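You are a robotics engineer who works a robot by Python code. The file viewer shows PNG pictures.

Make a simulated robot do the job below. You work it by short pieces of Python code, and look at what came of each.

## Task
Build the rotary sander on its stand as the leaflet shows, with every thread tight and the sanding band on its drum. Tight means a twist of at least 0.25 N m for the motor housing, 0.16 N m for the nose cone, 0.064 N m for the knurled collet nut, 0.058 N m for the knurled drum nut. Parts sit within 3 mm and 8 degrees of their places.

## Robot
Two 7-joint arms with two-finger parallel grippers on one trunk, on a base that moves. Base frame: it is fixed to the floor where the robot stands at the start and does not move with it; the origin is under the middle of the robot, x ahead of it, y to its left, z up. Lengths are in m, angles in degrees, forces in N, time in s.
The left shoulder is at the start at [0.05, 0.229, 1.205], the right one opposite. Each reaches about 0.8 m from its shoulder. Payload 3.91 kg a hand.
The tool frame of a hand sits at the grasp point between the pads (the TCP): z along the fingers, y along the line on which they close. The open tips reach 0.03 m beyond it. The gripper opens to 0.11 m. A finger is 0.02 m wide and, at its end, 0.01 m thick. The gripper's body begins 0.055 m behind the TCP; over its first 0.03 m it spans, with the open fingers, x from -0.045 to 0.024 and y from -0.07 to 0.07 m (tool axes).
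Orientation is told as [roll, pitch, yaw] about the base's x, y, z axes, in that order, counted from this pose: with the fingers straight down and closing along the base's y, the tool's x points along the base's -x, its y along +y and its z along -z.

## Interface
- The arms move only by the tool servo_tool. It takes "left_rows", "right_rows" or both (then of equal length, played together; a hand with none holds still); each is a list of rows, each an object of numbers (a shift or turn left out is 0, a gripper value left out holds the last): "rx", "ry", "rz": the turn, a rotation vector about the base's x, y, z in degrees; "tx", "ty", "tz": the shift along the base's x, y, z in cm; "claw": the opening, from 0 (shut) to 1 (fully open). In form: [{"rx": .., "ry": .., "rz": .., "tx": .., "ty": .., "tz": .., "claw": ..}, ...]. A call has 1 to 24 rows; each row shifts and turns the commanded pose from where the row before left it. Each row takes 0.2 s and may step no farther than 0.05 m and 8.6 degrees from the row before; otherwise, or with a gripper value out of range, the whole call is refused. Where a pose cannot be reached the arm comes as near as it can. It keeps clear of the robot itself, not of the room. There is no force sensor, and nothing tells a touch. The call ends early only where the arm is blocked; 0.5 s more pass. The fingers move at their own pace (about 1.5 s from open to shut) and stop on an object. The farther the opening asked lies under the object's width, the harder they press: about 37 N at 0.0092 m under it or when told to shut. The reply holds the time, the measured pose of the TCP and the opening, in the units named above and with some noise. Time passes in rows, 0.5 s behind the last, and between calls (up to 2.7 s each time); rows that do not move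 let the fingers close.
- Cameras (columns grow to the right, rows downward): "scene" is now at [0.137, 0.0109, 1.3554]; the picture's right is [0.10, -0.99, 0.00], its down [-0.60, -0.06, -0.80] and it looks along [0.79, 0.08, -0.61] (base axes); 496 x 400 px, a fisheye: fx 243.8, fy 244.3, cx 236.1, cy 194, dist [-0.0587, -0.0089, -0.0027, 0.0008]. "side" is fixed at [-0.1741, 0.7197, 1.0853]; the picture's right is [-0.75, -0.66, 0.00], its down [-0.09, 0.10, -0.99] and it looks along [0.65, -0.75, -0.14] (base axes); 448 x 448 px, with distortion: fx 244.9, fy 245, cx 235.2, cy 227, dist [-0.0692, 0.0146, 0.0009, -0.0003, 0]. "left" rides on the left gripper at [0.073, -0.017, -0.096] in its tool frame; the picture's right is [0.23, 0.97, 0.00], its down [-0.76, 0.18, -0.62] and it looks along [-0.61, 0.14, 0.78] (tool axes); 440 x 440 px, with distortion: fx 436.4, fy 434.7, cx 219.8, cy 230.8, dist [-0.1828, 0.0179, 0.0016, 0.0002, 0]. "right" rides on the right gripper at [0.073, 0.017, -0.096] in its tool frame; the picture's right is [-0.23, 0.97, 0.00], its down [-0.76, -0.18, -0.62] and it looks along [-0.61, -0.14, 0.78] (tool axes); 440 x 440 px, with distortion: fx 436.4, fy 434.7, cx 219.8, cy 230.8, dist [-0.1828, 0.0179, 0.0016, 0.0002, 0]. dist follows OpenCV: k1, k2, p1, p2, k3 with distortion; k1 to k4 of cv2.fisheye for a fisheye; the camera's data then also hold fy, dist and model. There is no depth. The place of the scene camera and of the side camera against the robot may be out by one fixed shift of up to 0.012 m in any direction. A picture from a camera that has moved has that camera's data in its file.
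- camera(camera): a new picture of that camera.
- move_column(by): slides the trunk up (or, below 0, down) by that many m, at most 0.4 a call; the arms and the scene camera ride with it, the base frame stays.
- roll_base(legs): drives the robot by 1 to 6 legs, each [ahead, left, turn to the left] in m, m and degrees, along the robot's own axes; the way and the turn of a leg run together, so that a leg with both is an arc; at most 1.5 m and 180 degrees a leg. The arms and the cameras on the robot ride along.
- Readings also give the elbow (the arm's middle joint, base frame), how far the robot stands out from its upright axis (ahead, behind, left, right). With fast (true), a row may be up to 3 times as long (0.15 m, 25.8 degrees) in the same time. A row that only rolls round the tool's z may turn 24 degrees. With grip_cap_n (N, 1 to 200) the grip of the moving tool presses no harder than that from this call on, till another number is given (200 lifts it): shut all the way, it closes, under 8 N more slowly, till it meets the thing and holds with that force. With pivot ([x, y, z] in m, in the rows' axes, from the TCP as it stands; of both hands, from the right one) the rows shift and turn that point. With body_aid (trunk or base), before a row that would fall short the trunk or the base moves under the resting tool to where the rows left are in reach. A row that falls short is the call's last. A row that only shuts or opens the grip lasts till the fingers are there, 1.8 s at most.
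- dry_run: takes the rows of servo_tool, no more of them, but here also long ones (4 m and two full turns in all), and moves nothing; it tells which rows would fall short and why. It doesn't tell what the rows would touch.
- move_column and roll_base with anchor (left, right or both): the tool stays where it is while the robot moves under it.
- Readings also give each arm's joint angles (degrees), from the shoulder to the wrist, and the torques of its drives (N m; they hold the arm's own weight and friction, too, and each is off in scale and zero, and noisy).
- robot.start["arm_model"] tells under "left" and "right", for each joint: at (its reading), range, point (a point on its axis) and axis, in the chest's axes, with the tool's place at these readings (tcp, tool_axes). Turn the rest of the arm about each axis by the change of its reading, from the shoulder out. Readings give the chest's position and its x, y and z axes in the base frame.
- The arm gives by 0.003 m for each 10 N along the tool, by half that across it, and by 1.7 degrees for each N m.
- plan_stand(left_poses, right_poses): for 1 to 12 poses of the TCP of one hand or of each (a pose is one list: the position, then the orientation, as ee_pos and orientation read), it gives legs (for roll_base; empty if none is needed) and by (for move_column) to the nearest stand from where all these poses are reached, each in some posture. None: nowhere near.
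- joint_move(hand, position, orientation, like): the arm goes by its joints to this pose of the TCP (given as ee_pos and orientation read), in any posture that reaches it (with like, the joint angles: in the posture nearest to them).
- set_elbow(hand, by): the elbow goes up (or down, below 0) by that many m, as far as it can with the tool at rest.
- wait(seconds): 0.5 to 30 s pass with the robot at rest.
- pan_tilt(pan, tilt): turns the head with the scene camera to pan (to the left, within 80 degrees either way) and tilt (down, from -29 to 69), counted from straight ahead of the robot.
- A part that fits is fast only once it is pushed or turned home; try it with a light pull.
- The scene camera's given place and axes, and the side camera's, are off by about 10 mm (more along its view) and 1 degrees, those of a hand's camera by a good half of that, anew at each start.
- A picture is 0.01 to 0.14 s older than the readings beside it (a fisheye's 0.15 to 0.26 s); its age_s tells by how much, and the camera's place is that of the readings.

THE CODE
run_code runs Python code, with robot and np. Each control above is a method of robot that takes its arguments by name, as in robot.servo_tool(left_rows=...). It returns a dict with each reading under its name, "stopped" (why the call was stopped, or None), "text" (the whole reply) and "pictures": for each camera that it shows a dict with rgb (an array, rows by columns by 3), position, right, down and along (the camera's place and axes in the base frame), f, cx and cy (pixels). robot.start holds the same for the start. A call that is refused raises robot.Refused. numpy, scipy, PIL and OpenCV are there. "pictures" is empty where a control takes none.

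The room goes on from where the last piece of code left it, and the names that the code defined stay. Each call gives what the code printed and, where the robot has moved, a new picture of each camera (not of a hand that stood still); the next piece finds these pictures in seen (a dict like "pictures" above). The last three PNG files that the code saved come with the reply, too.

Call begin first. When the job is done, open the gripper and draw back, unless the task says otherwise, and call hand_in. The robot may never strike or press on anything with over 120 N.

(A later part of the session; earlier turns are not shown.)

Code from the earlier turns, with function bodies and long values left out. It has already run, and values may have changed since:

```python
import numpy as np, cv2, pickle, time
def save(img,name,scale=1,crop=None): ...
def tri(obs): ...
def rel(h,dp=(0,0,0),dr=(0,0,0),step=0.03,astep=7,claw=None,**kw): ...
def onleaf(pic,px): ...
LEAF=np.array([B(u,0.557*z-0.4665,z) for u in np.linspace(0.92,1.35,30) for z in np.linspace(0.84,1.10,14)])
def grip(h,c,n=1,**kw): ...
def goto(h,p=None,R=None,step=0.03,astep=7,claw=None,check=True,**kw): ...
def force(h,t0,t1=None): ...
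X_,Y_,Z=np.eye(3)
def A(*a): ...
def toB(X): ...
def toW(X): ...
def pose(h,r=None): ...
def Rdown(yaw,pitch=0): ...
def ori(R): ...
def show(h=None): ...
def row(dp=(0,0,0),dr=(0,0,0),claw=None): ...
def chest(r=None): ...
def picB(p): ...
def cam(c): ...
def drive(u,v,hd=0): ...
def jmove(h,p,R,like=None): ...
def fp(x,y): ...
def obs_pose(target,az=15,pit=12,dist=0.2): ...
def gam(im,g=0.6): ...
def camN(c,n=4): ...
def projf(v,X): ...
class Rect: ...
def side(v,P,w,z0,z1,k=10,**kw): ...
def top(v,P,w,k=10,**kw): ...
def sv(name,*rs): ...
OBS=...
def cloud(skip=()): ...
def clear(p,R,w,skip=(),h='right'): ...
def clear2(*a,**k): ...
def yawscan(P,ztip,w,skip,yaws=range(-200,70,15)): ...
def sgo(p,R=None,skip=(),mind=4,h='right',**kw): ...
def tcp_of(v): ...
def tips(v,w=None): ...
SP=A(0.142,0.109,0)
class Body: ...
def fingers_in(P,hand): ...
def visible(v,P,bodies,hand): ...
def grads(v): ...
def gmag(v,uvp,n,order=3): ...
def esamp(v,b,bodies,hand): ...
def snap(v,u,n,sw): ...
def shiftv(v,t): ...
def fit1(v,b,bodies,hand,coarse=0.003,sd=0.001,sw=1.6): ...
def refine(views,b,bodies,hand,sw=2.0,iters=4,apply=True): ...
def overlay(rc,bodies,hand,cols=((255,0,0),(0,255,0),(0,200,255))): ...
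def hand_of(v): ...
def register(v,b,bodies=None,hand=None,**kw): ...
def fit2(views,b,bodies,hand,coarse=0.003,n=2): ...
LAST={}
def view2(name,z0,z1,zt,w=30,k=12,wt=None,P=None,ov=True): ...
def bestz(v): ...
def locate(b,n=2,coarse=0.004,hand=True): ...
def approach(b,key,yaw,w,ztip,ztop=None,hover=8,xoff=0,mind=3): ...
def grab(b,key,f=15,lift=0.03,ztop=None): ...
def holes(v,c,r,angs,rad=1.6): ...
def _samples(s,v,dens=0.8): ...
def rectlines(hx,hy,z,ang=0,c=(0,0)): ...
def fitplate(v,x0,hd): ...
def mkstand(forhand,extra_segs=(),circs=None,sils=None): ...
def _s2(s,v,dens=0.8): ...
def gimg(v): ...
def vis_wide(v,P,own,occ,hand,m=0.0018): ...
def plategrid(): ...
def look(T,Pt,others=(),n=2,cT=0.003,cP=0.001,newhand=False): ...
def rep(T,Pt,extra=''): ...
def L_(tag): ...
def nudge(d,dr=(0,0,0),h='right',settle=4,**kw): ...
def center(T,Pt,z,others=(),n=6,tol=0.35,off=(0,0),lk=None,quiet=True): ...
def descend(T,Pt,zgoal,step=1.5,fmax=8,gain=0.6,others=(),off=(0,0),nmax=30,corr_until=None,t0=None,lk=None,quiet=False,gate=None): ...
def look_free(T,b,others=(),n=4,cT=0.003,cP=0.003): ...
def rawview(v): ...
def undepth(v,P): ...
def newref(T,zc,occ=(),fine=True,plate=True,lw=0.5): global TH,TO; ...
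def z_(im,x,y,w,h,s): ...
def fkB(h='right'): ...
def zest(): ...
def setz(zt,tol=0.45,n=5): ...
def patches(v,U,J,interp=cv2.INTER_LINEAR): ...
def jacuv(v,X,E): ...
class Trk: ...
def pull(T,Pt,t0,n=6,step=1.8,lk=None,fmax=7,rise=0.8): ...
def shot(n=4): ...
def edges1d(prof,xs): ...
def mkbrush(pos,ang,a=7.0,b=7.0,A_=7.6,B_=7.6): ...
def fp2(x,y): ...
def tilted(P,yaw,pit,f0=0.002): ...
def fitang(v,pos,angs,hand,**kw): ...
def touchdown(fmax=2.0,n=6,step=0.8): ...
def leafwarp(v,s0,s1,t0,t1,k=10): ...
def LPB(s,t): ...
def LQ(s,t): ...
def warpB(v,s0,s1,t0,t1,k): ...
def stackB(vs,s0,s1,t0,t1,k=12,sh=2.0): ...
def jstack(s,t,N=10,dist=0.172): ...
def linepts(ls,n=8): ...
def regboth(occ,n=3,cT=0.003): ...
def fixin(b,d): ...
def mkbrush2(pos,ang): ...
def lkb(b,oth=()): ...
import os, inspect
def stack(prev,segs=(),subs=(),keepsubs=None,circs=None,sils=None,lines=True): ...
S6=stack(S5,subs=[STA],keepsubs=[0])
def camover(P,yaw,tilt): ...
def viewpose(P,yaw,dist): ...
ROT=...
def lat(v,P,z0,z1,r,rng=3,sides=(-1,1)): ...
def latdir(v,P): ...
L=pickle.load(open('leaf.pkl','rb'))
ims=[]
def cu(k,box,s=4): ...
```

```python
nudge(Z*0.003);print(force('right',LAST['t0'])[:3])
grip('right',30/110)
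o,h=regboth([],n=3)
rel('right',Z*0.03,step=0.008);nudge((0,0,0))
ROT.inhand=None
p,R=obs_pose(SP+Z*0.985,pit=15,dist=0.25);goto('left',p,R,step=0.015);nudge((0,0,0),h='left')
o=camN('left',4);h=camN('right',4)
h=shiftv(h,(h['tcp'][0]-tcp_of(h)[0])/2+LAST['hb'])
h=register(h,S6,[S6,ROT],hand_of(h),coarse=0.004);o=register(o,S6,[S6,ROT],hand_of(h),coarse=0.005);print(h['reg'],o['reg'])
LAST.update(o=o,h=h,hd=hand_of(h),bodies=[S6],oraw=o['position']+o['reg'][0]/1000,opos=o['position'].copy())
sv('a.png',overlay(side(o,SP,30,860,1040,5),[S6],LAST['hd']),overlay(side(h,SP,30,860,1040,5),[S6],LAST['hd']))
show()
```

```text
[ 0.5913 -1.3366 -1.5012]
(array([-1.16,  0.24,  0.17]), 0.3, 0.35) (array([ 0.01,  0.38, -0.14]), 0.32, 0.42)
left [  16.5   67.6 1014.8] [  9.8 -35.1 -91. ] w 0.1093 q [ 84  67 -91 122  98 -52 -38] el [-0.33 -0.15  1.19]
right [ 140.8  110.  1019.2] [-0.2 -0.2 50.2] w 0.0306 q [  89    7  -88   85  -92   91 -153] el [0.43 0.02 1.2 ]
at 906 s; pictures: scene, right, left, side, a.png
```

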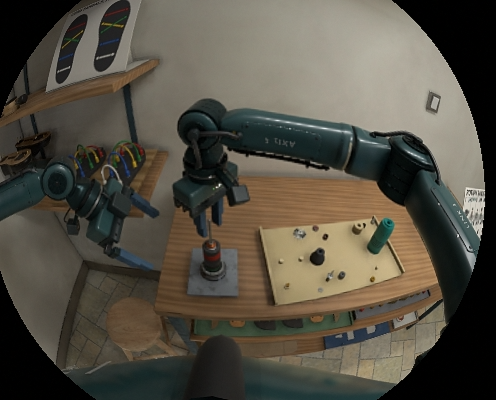

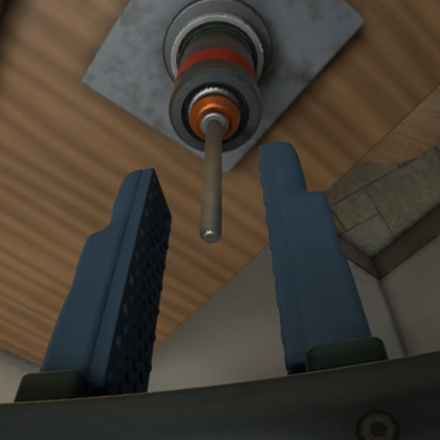

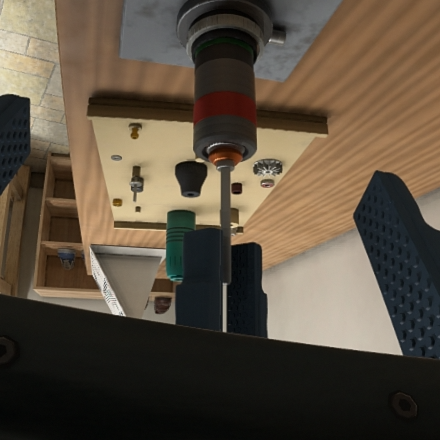

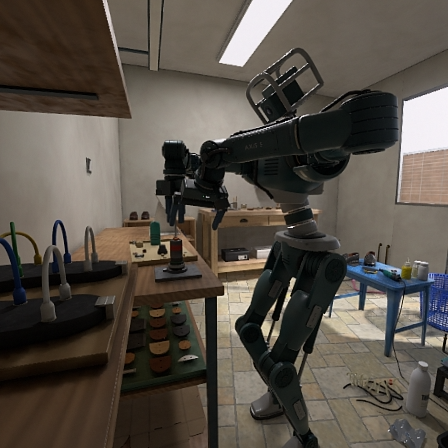

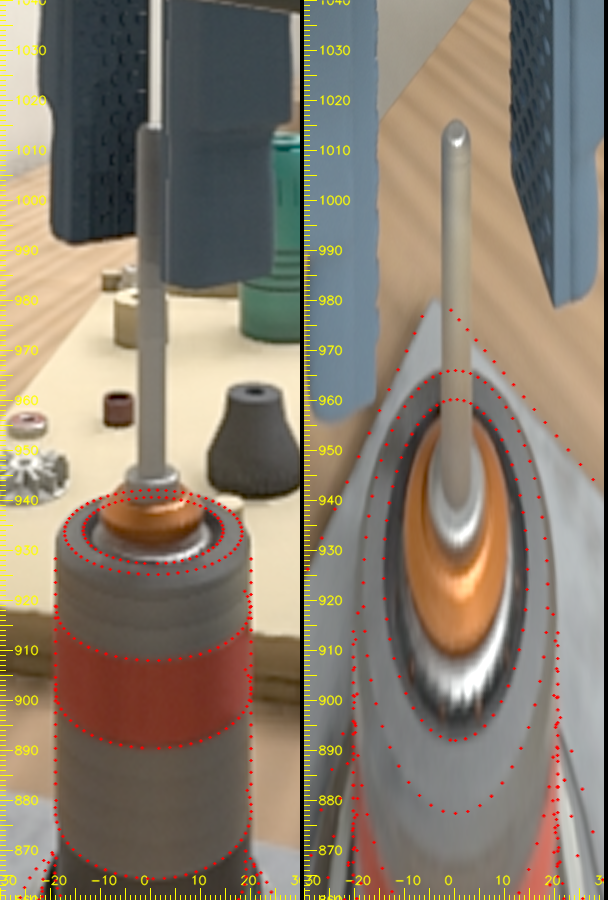

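```python
rel('right',Z*0.04,step=0.01);nudge((0,0,0),claw=0.45) if False else None
grip('right',0.45);nudge((0,0,0))
o=camN('left',6);h=camN('right',6)
h=shiftv(h,(h['tcp'][0]-tcp_of(h)[0])/2+LAST['hb'])
ROT.pos=SP+A(0.3,0,1014.5)/1000
h=register(h,S6,[S6,ROT],hand_of(h),coarse=0.004);o=register(o,S6,[S6,ROT],hand_of(h),coarse=0.005);print(h['reg'],o['reg'])
LAST.update(o=o,h=h,hd=hand_of(h),bodies=[S6],oraw=o['position']+o['reg'][0]/1000,opos=o['position'].copy())
for z0,z1 in[(950,965),(975,990),(998,1011)]: print(z0,z1,'o',lat(o,SP,z0,z1,2.85),'h',lat(h,SP,z0,z1,2.85))
sv('a.png',side(o,SP,14,935,1025,10),side(h,SP,14,935,1025,10),top(h,SP+Z*1.0145,10,20))
show('right')
```

```text
(array([-0.26, -1.21, -0.64]), 0.27, 0.41) (array([-0.13,  0.35, -0.1 ]), 0.32, 0.42)
950 965 o (0.3, 2.65) h (0.45, 3.2)
975 990 o (0.3, 2.85) h (0.3, 2.95)
998 1011 o (0.25, 2.8) h (0.3, 3.05)
right [ 141.7  109.  1057.9] [-0.2 -0.2 50.2] w 0.0492 q [  92    7  -86   84  -88   95 -153] el [0.43 0.02 1.22]
at 908 s; pictures: scene, right, side, a.png
```

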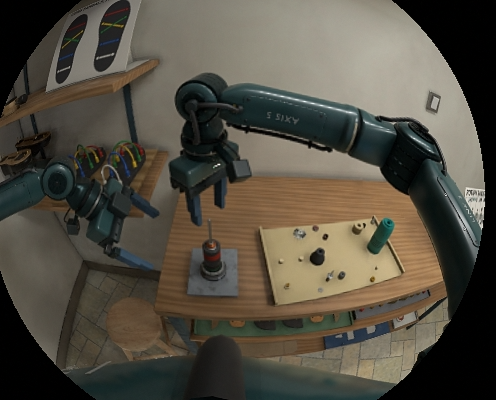

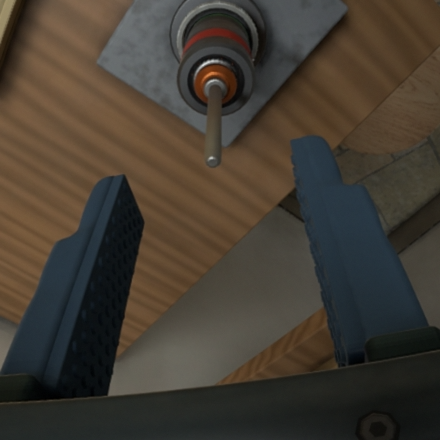

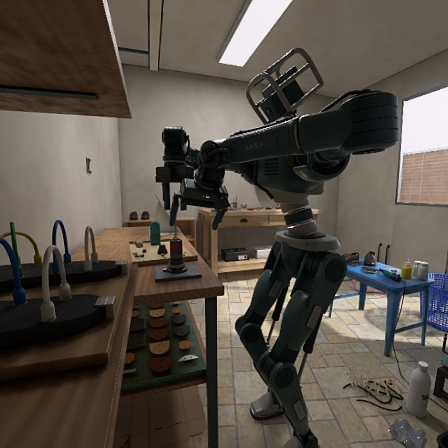

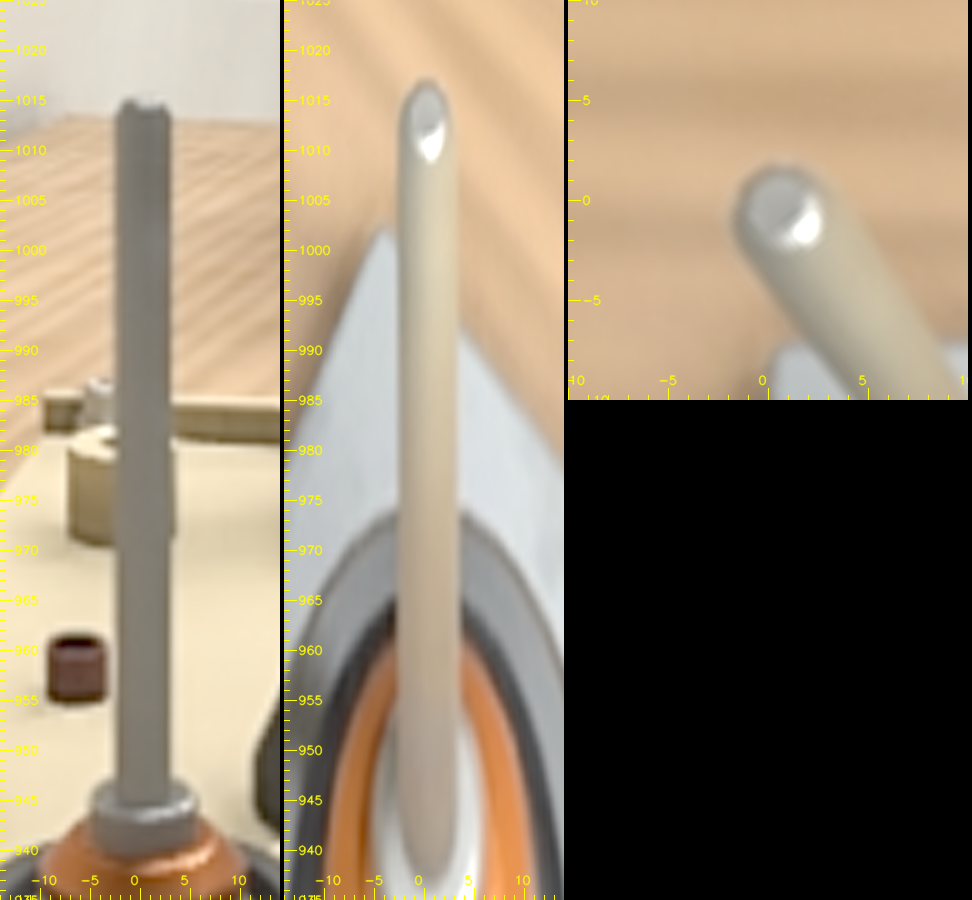

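```python
AX=A(0.5,-0.15,0)/1000
RT=Body('rt',[(0,2.85,-69.5,0),(0,5.3,-74,-69.5),(0,9.8,-82,-74)],[(5.3,-69.7),(2.6,-0.6)],[(2.85,-65,-2)],pos=SP+AX+Z*1.015)
S7=stack(S6,subs=[RT]);S7.segs[-3]=(0,2.85,945,1015)
newref(S7,930,fine=False)
rel('right',Z*0.01)
goto('right',A(0.26,0.16,1.06),Rdown(20),step=0.03)
FP=A(0.378,0.229,0.838);FV=[]
for yaw in(20,-70):
    p,R=viewpose(FP,yaw,0.175);print(p)
    sgo(p,R,step=0.03);nudge((0,0,0));FV.append(camN('right',4))
sv('a.png',*[top(v,FP,26,10) for v in FV]);sv('b.png',*[side(v,FP,26,810,865,10) for v in FV])
```

```text
997 829 [ 0.0016 -0.001  -0.0006]
[0.3835 0.2033 0.8989]
[0.3523 0.2235 0.8989]
at 918 s; pictures: scene, right, side, a.png, b.png
```

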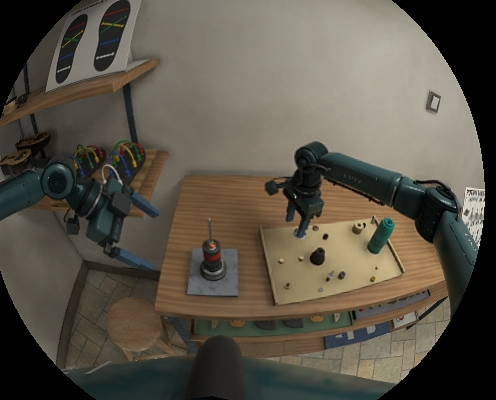

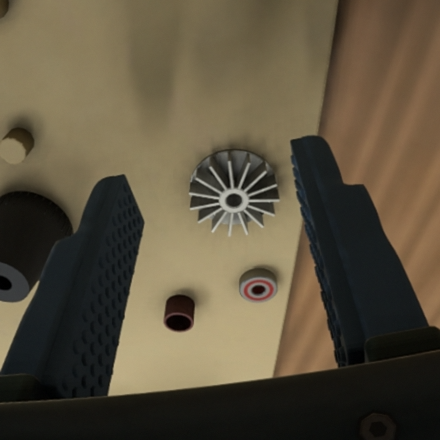

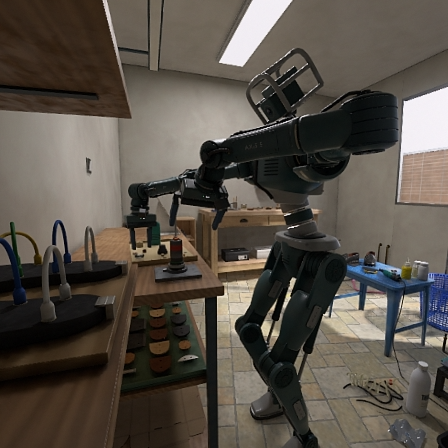

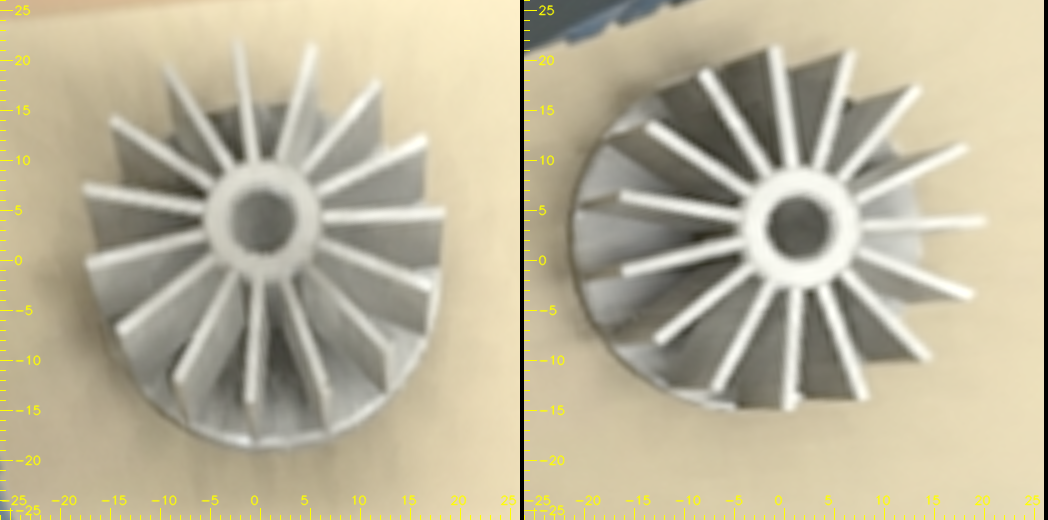

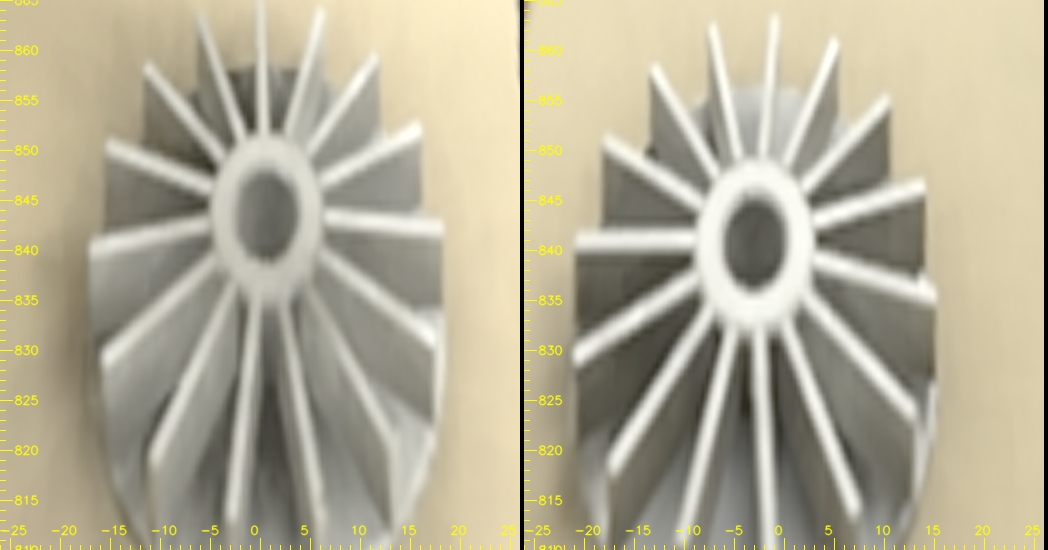

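```python
X,res=tri([(v,projf(v,top(v,FP,26,10).p2X(x,y))) for v,(x,y) in zip(FV,[(264,221),(799-524,228)])]);print(X,res)
FAN=Body('fan',[(3.2,6,-11,0),(3.2,18,-11,-9.5)],[(3.25,0),(6,0),(18,-11)],[],pos=X)
fit2(FV,FAN,[FAN],None,coarse=0.001);print(FAN.pos,FAN.res,FAN.q)
refine(FV,FAN,[FAN],None)
sv('a.png',*[overlay(top(v,FAN.pos,26,10),[FAN],None) for v in FV])
OBS['fan']=[(FAN.pos[0],FAN.pos[1],0.0185,0.84)]
yawscan(FAN.pos,0.8305,0.05,['fan'])
```

```text
[0.3785 0.232  0.8394] [[-0.1, 0.1], [-0.1, -0.1]]
[0.3784 0.232  0.8396] 0.08 [0.35, 0.42]
fan circs [[3.2, -0.11], [5.99, -0.21], [18.06, -10.06]] sils [] q [np.float64(0.83), np.float64(0.53), np.float64(0.34)]
[(-200, 18.4, 'bearS'), (-185, 12.6, 'bearS'), (-170, 12.4, 'bearS'), (-155, 12.8, 'bearS'), (-140, 11.9, 'bearS'), (-125, 16.6, 'bearS'), (-110, 24.9, 'bearS'), (-95, 30.7, 'cone'), (-80, 28.6, 'cone'), (-65, 29.4, 'cone'), (-50, 29.0, 'cone'), (-35, 27.3, 'band'), (-20, 18.4, 'bearS'), (-5, 12.6, 'bearS'), (10, 12.4, 'bearS'), (25, 12.8, 'bearS'), (40, 11.9, 'bearS'), (55, 16.6, 'bearS')]
at 918 s; pictures: a.png
```

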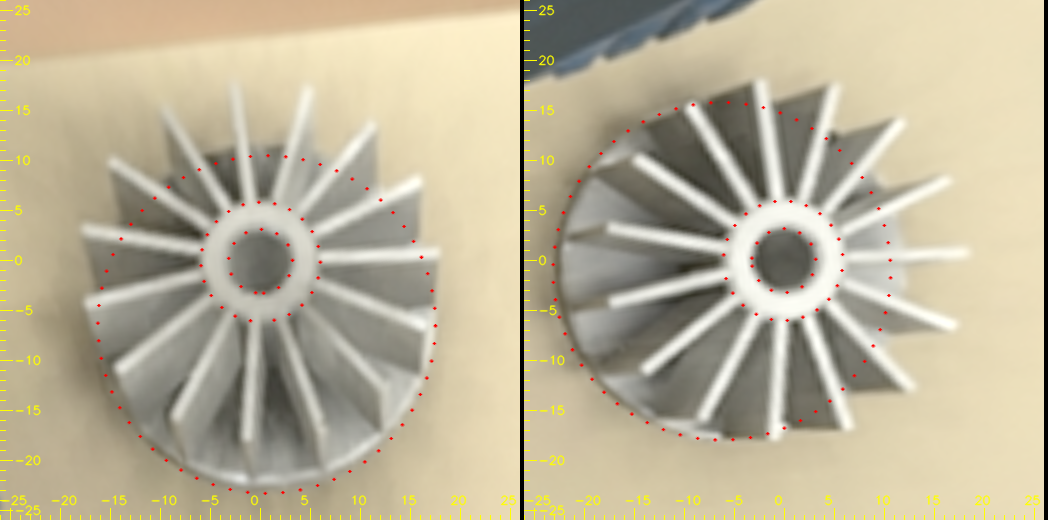

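```python
FAN.pos[2]=0.839;FAN.circs=np.array([(3.2,0),(6,0),(18,-10)]);FAN.segs=[(3.2,6,-10,0),(3.2,18,-10,-9)]
sgo(A(0.378,0.225,0.90),Rdown(2.3))
h=approach(FAN,'fan',2.3,48,830.7,hover=8)
sv('a.png',overlay(top(h,FAN.pos,34,7),[FAN],hand_of(h)));print(zest())
```

```text
hover [  0.2   2.3 -38.7] 0.47
low [ 0.5 -1.8 -2.7] 0.34
low [ 0.5 -1.7  0.1] 0.29
low [ 0.1  0.6 -0.5] 0.44
861.2187003799387
at 923 s; pictures: scene, right, side, a.png
```

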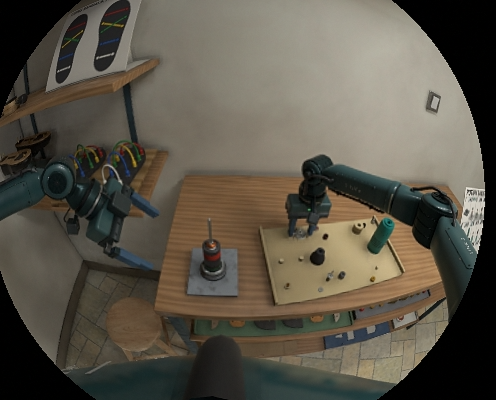

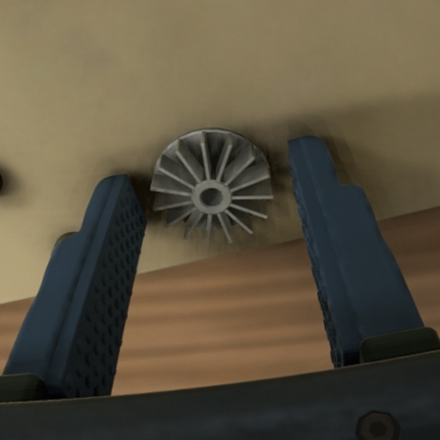

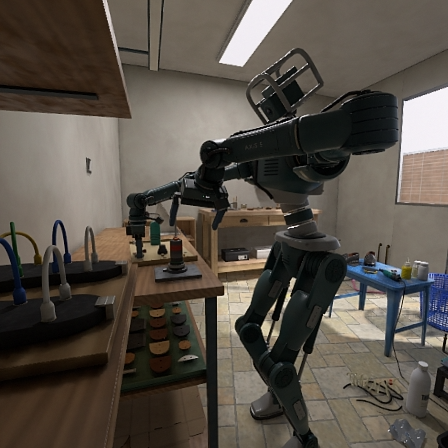

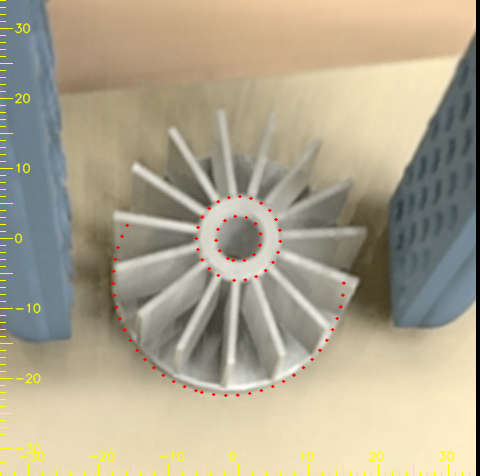

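```python
grab(FAN,'fan',f=12,lift=0.05)
```

```text
width 0.0363
in tool [-1.3   0.19 22.07] 0.41
width 0.0363
at 927 s; pictures: scene, right, side, pk.png
```

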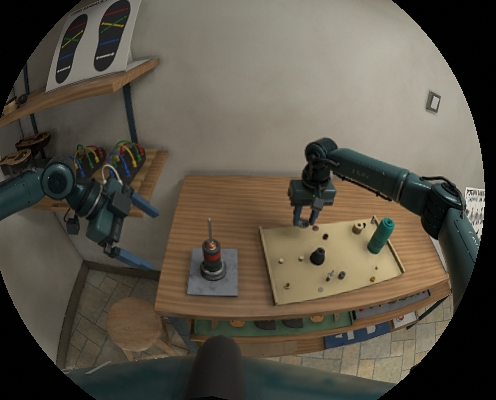

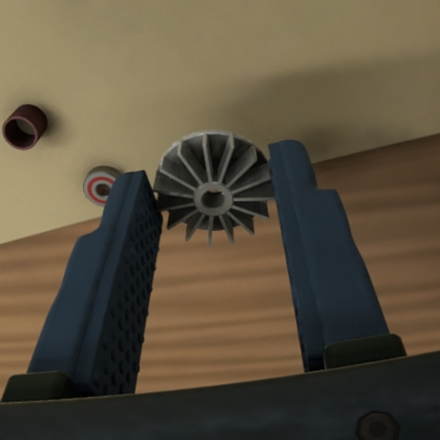

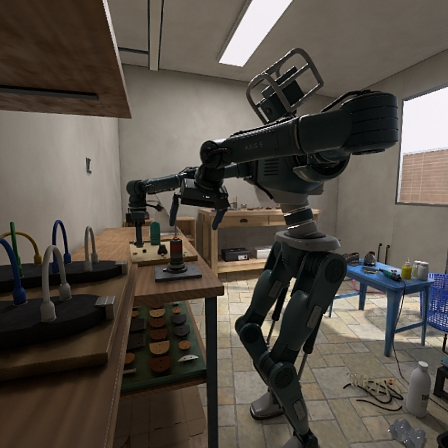

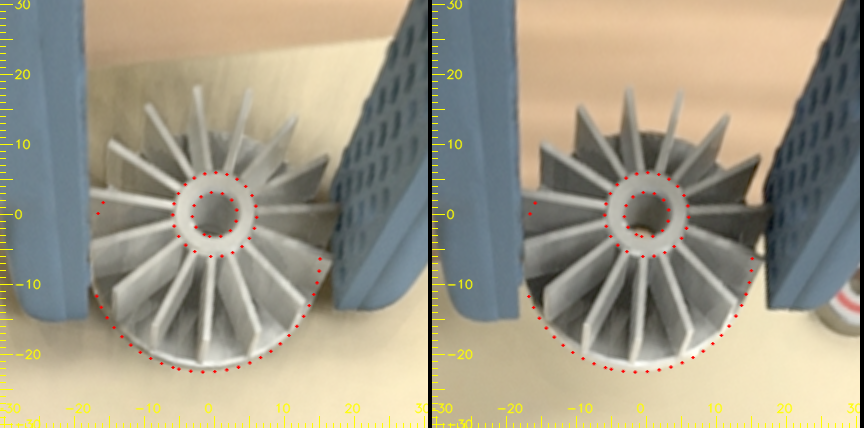

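```python
goto('right',A(0.33,0.19,1.065),Rdown(20),step=0.03)
goto('right',A(SP[0],SP[1],1.065),Rdown(50),step=0.025)
nudge(-Z*0.008)
o,h=regboth([FAN],n=4,cT=0.004);print(h['reg'],o['reg'],FAN.pos-SP)
LAST['bodies']=[S7,FAN]
view2('a.png',995,1045,FAN.pos[2]*1000,w=30,k=12,wt=24)
```

```text
(array([-0.58,  0.57,  0.7 ]), 946, np.float64(0.89)) (array([-0.05, -0.05,  0.06]), 829, np.float64(0.95)) [ 0.0005 -0.003   1.0291]
at 932 s; pictures: scene, right, side, a.png
```

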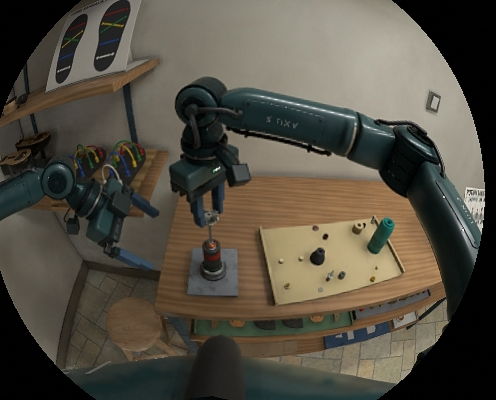

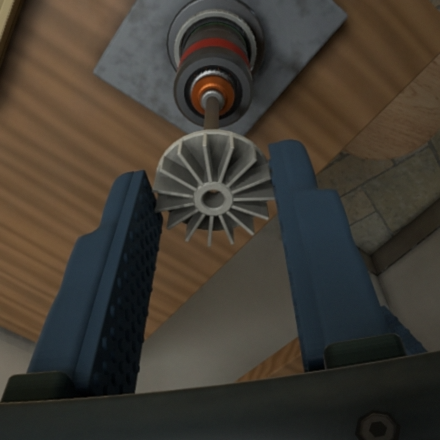

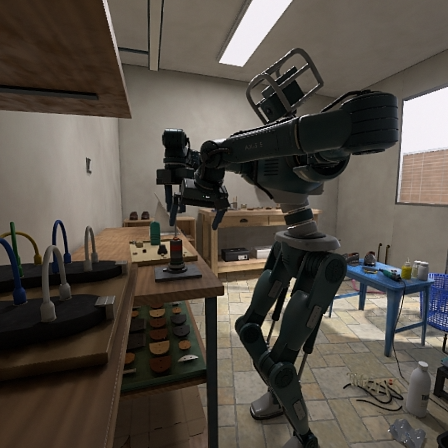

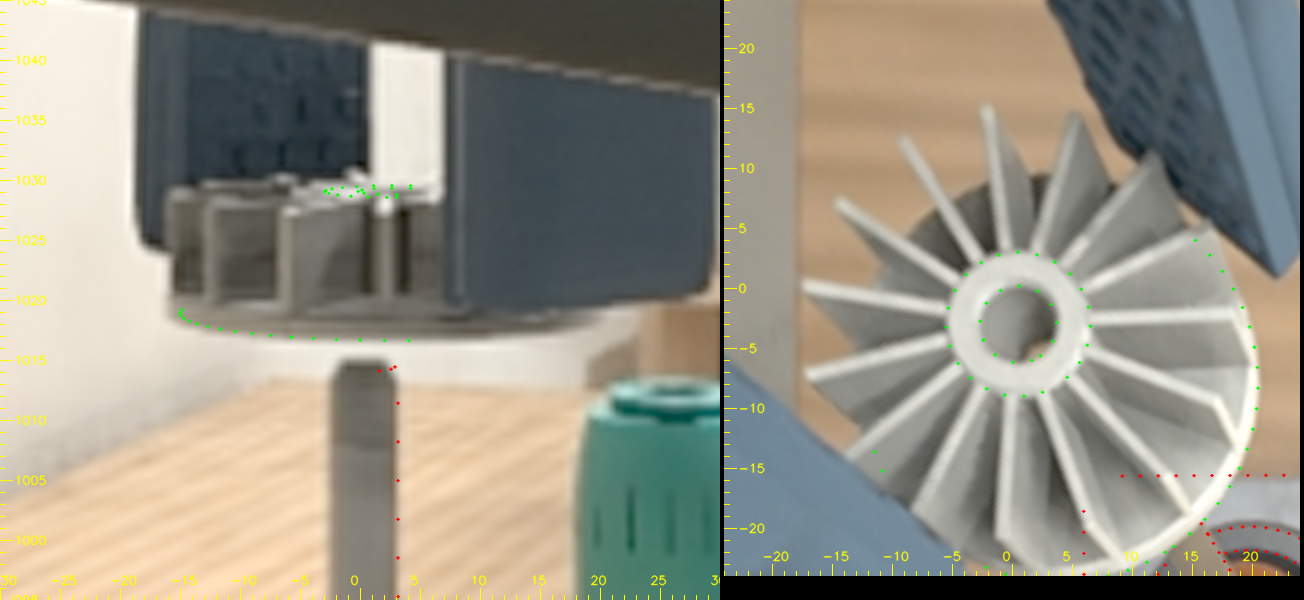

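```python
FAN.sils=np.array([(18.1,-9.8,-1.0)]);FAN.circs=np.array([(3.2,0),(6,0),(18.1,-10)])
look(S7,FAN,n=4,cT=0.002,cP=0.0015,newhand=True);rep(S7,FAN)
center(S7,FAN,1028.5,off=(0.5,-0.15),tol=0.45)
view2('a.png',995,1045,FAN.pos[2]*1000,w=30,k=12,wt=24)
```

```text
d=(+0.34,-2.37) z=1028.87 res=0.35 q=[0.47, 0.53] reg=0.89,0.95 sl=(-0.2,0.6,-0.2) 
d=(+0.51,+0.16) z=1028.80 res=0.44 q=[0.47, 0.54] reg=0.92,0.95 sl=(0.0,-0.0,0.2) centred in 1
at 933 s; pictures: scene, side, a.png
```

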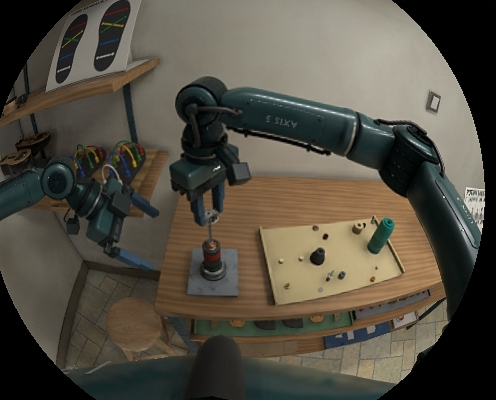

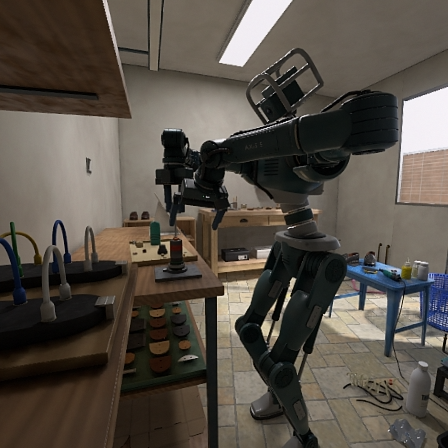

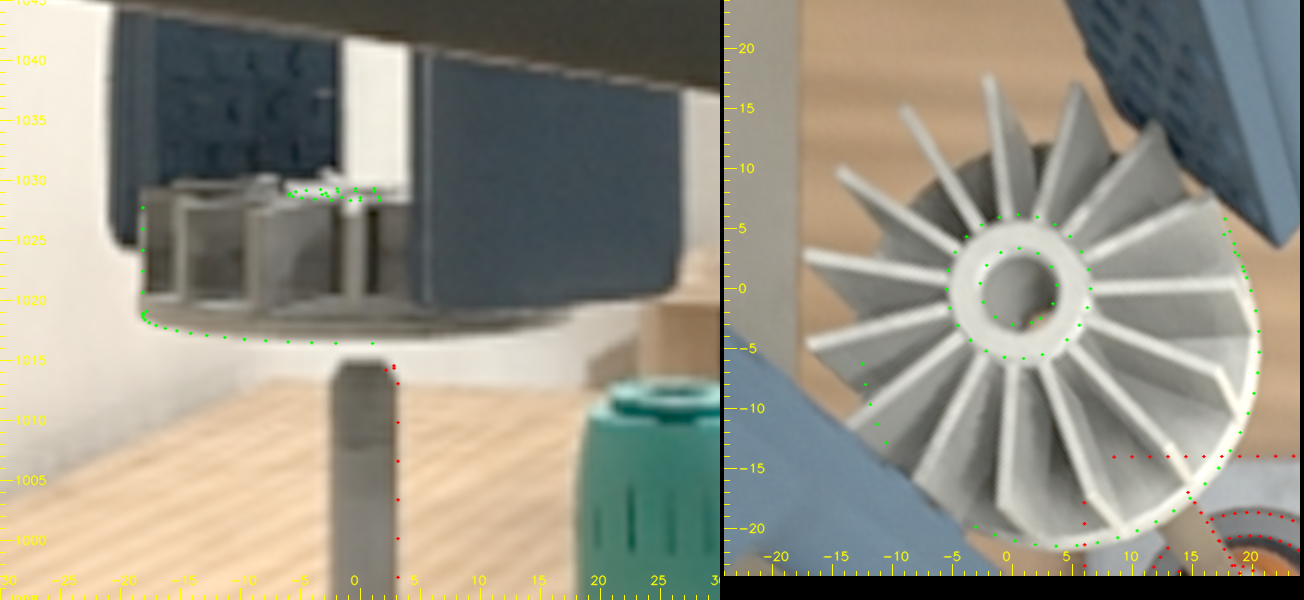

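```python
descend(S7,FAN,1012,step=1.5,fmax=4,off=(0.5,-0.3),gate=(1022,1029,0.7),nmax=22)
view2('a.png',995,1045,FAN.pos[2]*1000,w=30,k=12,wt=24)
```

```text
d=(-0.64,+0.12) z=1027.80 res=0.42 q=[0.47, 0.43] reg=0.92,0.95 sl=(-0.0,0.1,0.0) F=[-0. -0. -0.] lag=0.5
d=(-0.57,+0.17) z=1027.87 res=0.39 q=[0.48, 0.47] reg=0.92,0.95 sl=(-0.0,0.1,-0.0) F=[ 0.7 -0.3 -0. ] lag=0.5
d=(+0.37,+0.17) z=1027.79 res=0.45 q=[0.46, 0.5] reg=0.92,0.95 sl=(-0.0,0.1,0.0) F=[ 0.8 -0.1 -0.1] lag=0.4
d=(+0.60,-0.78) z=1026.75 res=0.34 q=[0.48, 0.48] reg=0.89,0.95 sl=(-0.0,0.1,-0.2) F=[-0.2  0.3 -0.1] lag=0.8
d=(+0.44,-0.90) z=1024.65 res=0.48 q=[0.46, 0.47] reg=0.89,0.95 sl=(-0.2,0.4,-0.4) F=[ 0.1  0.1 -0.2] lag=0.1
d=(+0.65,+0.25) z=1023.61 res=0.31 q=[0.49, 0.5] reg=0.9,0.95 sl=(-0.1,0.2,-0.5) F=[0.7 0.3 0.1] lag=0.6
d=(+1.52,+0.14) z=1022.53 res=0.36 q=[0.47, 0.51] reg=0.88,0.94 sl=(-0.0,0.0,-0.1) F=[ 0.3 -0.2 -0.1] lag=0.9
d=(+1.58,-0.02) z=1021.48 res=0.35 q=[0.47, 0.53] reg=0.86,0.95 sl=(-0.2,0.3,-0.6) F=[ 0.2  0.3 -0.3] lag=0.0
d=(+0.58,+0.06) z=1020.43 res=0.31 q=[0.49, 0.57] reg=0.87,0.95 sl=(-0.0,0.1,-0.2) F=[0.5 0.2 0. ] lag=0.5
d=(-0.35,-0.85) z=1019.46 res=0.33 q=[0.49, 0.6] reg=0.84,0.94 sl=(-0.1,0.1,-0.3) F=[ 0.7 -0.1  0. ] lag=0.9
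d=(+0.51,+0.06) z=1018.37 res=0.24 q=[0.48, 0.58] reg=0.86,0.95 sl=(-0.0,-0.0,-0.2) F=[ 1.7 -0.6 -0.1] lag=1.3
d=(+0.31,+0.00) z=1016.96 res=0.28 q=[0.46, 0.58] reg=0.87,0.95 sl=(-0.1,0.1,-0.4) F=[ 0.4  0.2 -0. ] lag=1.2
d=(+0.29,-0.53) z=1015.52 res=0.27 q=[0.46, 0.53] reg=0.85,0.95 sl=(-0.1,0.1,-0.5) F=[ 1.6  0.1 -0. ] lag=1.2
d=(+0.44,-1.44) z=1013.53 res=0.25 q=[0.44, 0.62] reg=0.82,0.92 sl=(-0.1,0.1,-0.6) F=[0.2 0.4 0. ] lag=0.6
d=(+0.45,-1.39) z=1012.53 res=0.2 q=[0.44, 0.57] reg=0.81,0.92 sl=(-0.1,0.1,-0.7) F=[ 0.3  0.2 -0.2] lag=1.0
d=(+0.40,-0.50) z=1012.47 res=0.29 q=[0.43, 0.51] reg=0.83,0.95 sl=(0.0,-0.0,-0.1) F=[0.9 0.3 0.1] lag=1.4
d=(+0.44,+0.06) z=1010.99 res=0.36 q=[0.41, 0.55] reg=0.82,0.95 sl=(0.0,0.1,-0.2) F=[ 0.2 -0.2 -0.5] lag=0.4
goal
at 952 s; pictures: scene, right, side, a.png
```

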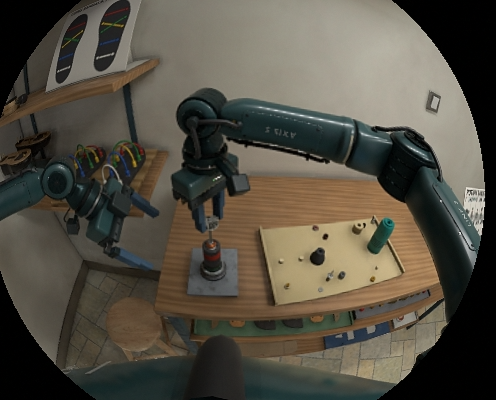

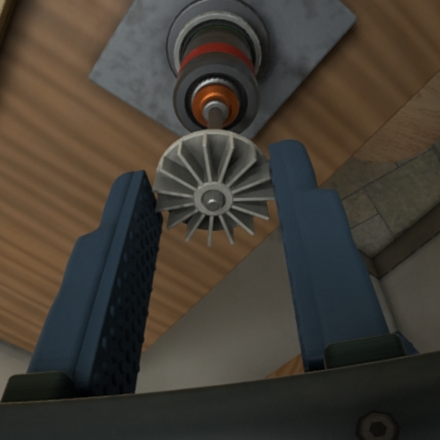

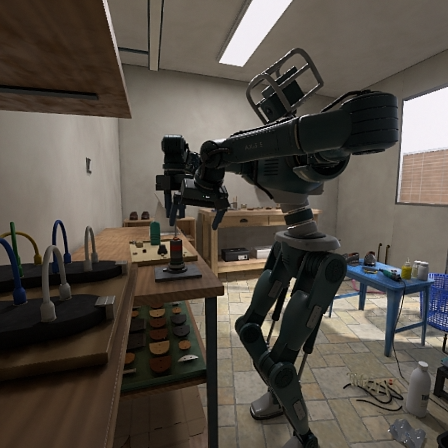

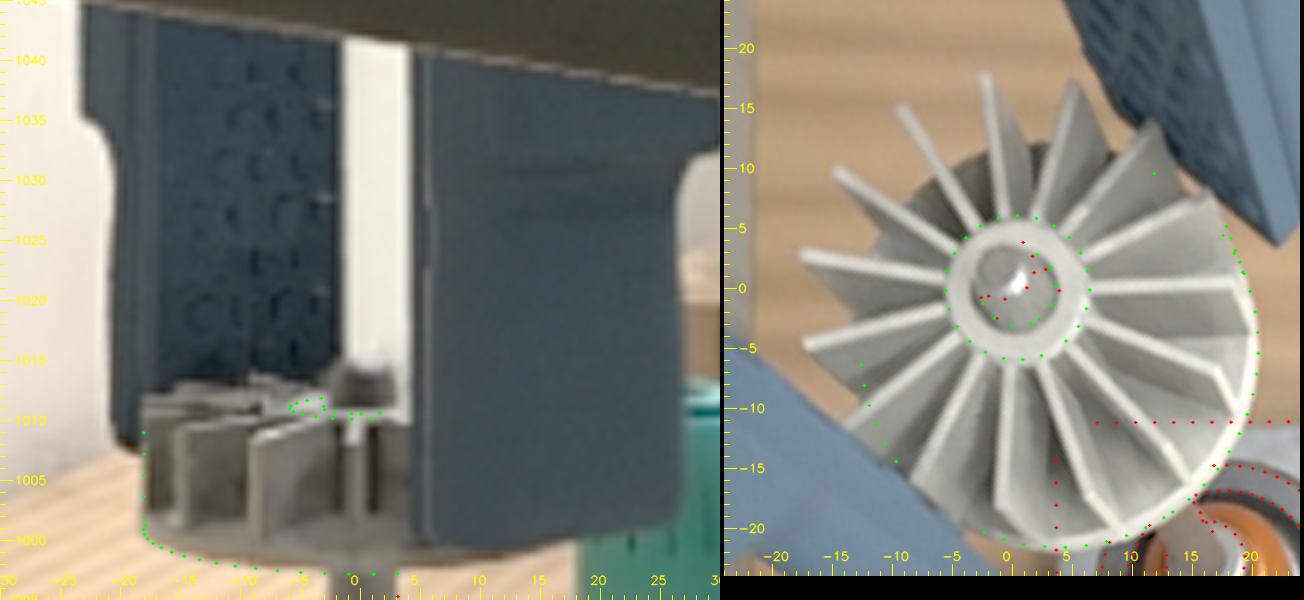

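```python
t0=LAST['t0']
descend(S7,FAN,961,step=6,fmax=4,off=(0.4,-0.2),t0=t0,nmax=14)
if FAN.pos[2]<0.9625: descend(S7,FAN,952,step=1.3,fmax=5,off=(0.4,-0.2),t0=t0,nmax=14)
view2('a.png',925,985,FAN.pos[2]*1000,w=30,k=12,wt=24)
```

```text
d=(+0.02,+0.71) z=1004.90 res=0.23 q=[0.41, 0.62] reg=0.79,0.93 sl=(0.0,0.0,-0.3) F=[-0.  -0.2  0.1] lag=0.0
d=(+1.27,-0.26) z=998.20 res=0.25 q=[0.42, 0.59] reg=0.75,0.94 sl=(-0.2,0.3,-0.9) F=[ 0.2  0.4 -0.1] lag=0.0
d=(+1.05,+0.93) z=992.40 res=0.17 q=[0.4, 0.6] reg=0.73,0.93 sl=(-0.1,0.2,-0.9) F=[ 0.9  0.7 -0.6] lag=0.2
d=(+0.71,-0.24) z=986.53 res=0.25 q=[0.4, 0.6] reg=0.72,0.95 sl=(-0.2,0.2,-0.9) F=[ 0.6  0.3 -0.4] lag=0.3
d=(-0.30,-0.43) z=980.41 res=0.29 q=[0.41, 0.67] reg=0.68,0.93 sl=(-0.2,0.3,-0.8) F=[-0.1  0.8  0. ] lag=0.2
d=(-0.24,-0.34) z=974.77 res=0.24 q=[0.41, 0.64] reg=0.66,0.92 sl=(-0.1,0.2,-0.8) F=[-0.   1.4 -0.5] lag=0.5
d=(+0.28,-0.17) z=968.53 res=0.19 q=[0.42, 0.66] reg=0.64,0.92 sl=(-0.2,0.2,-1.1) F=[ 1.8  0.6 -0.3] lag=0.2
d=(+0.56,-0.30) z=962.42 res=0.11 q=[0.37, 0.7] reg=0.62,0.91 sl=(-0.2,0.2,-1.2) F=[ 1.   1.1 -0.3] lag=0.1
d=(+0.33,-0.40) z=960.07 res=0.17 q=[0.37, 0.67] reg=0.61,0.9 sl=(-0.3,0.3,-1.3) F=[ 1.1  1.5 -0.3] lag=0.0
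goal
d=(+0.43,-0.32) z=958.94 res=0.11 q=[0.38, 0.61] reg=0.61,0.9 sl=(-0.3,0.2,-1.4) F=[ 0.6  1.4 -0.3] lag=0.2
d=(+0.49,-0.30) z=957.95 res=0.06 q=[0.41, 0.6] reg=0.62,0.89 sl=(-0.3,0.1,-1.3) F=[ 1.   1.2 -0.4] lag=0.5
d=(+0.25,-0.41) z=956.92 res=0.13 q=[0.41, 0.63] reg=0.6,0.89 sl=(-0.3,0.2,-1.3) F=[ 0.8  1.5 -0.4] lag=0.7
d=(+0.34,-0.37) z=955.84 res=0.06 q=[0.39, 0.67] reg=0.62,0.88 sl=(-0.3,0.2,-1.4) F=[ 0.9  1.5 -0.3] lag=0.8
d=(+0.28,-0.26) z=955.08 res=0.13 q=[0.39, 0.64] reg=0.6,0.86 sl=(-0.3,0.3,-1.3) F=[1.2 0.8 2.3] lag=1.3
d=(-0.02,+0.55) z=955.12 res=0.1 q=[0.41, 0.64] reg=0.61,0.84 sl=(-0.3,0.1,-1.2) F=[1.9 0.3 3.7] lag=2.5
d=(+0.38,-0.28) z=955.10 res=0.09 q=[0.4, 0.64] reg=0.59,0.84 sl=(-0.3,0.3,-1.5) F=[0.  1.5 4.2] lag=3.5
contact
at 971 s; pictures: scene, right, side, a.png
```

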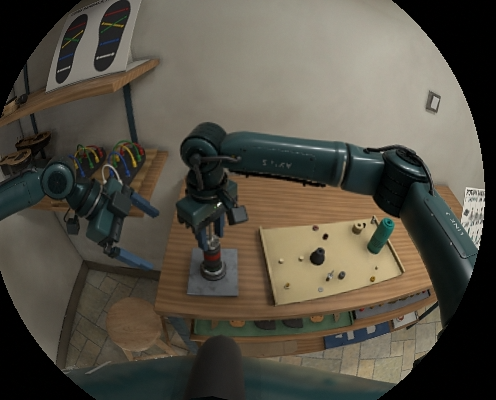

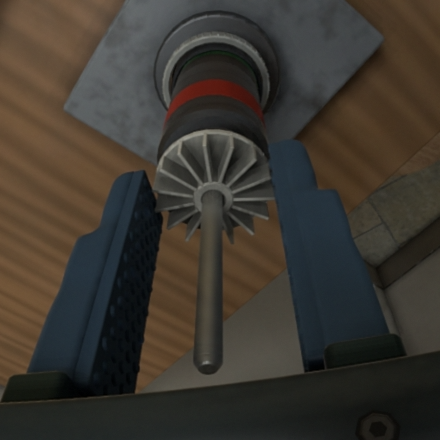

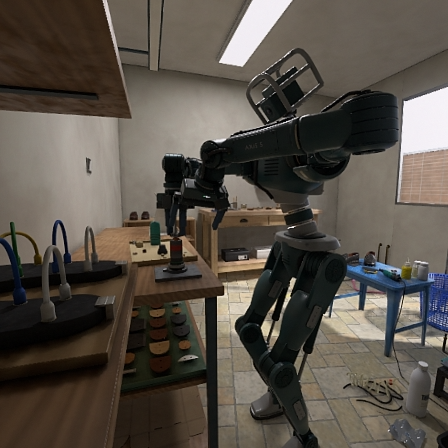

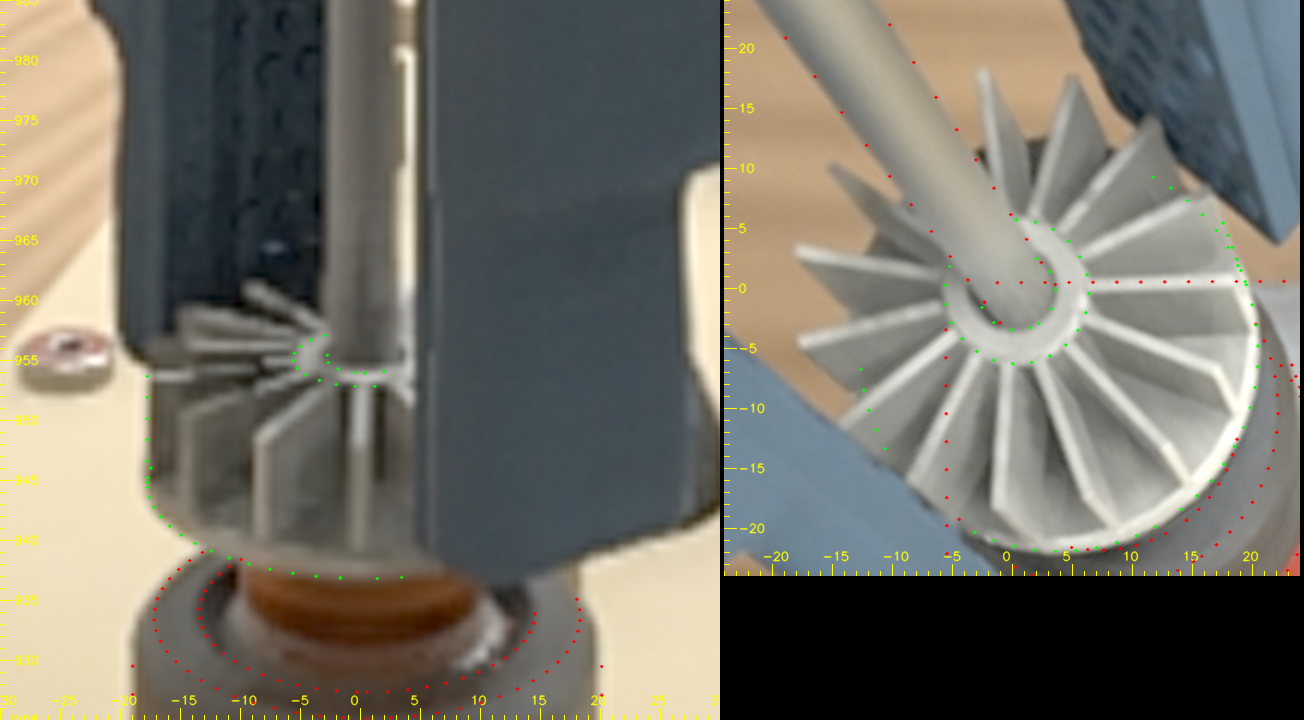

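```python
nudge(Z*0.0025);print(force('right',LAST['t0'])[:3])
grip('right',50/110)
rel('right',Z*0.02,step=0.006);rel('right',Z*0.065,step=0.015);nudge((0,0,0))
FAN.inhand=None
look_free(S7,FAN)
o,h=LAST['o'],LAST['h']
for z0,z1 in[(960,972),(975,990),(998,1011)]: print(z0,z1,'o',lat(o,SP,z0,z1,2.85),'h',lat(h,SP,z0,z1,2.85))
view2('a.png',915,1025,FAN.pos[2]*1000,w=30,k=8,wt=24);show('right')
```

```text
[-1.1071 -1.3719 -2.2465]
d=(+0.61,-0.44) z=955.06 res=0.2 q=[0.39, 0.56] reg=0.83,0.9 sl=(0.0,0.0,0.0) 
960 972 o (0.2, 2.75) h (0.2, 3.25)
975 990 o (0.35, 2.9) h (0.45, 3.1)
998 1011 o (0.25, 2.8) h (0.6, 3.05)
right [ 142.8  110.3 1063. ] [ 0.   0.1 50.4] w 0.0504 q [  93    7  -85   84  -88   96 -154] el [0.42 0.02 1.22]
at 976 s; pictures: scene, right, side, a.png
```

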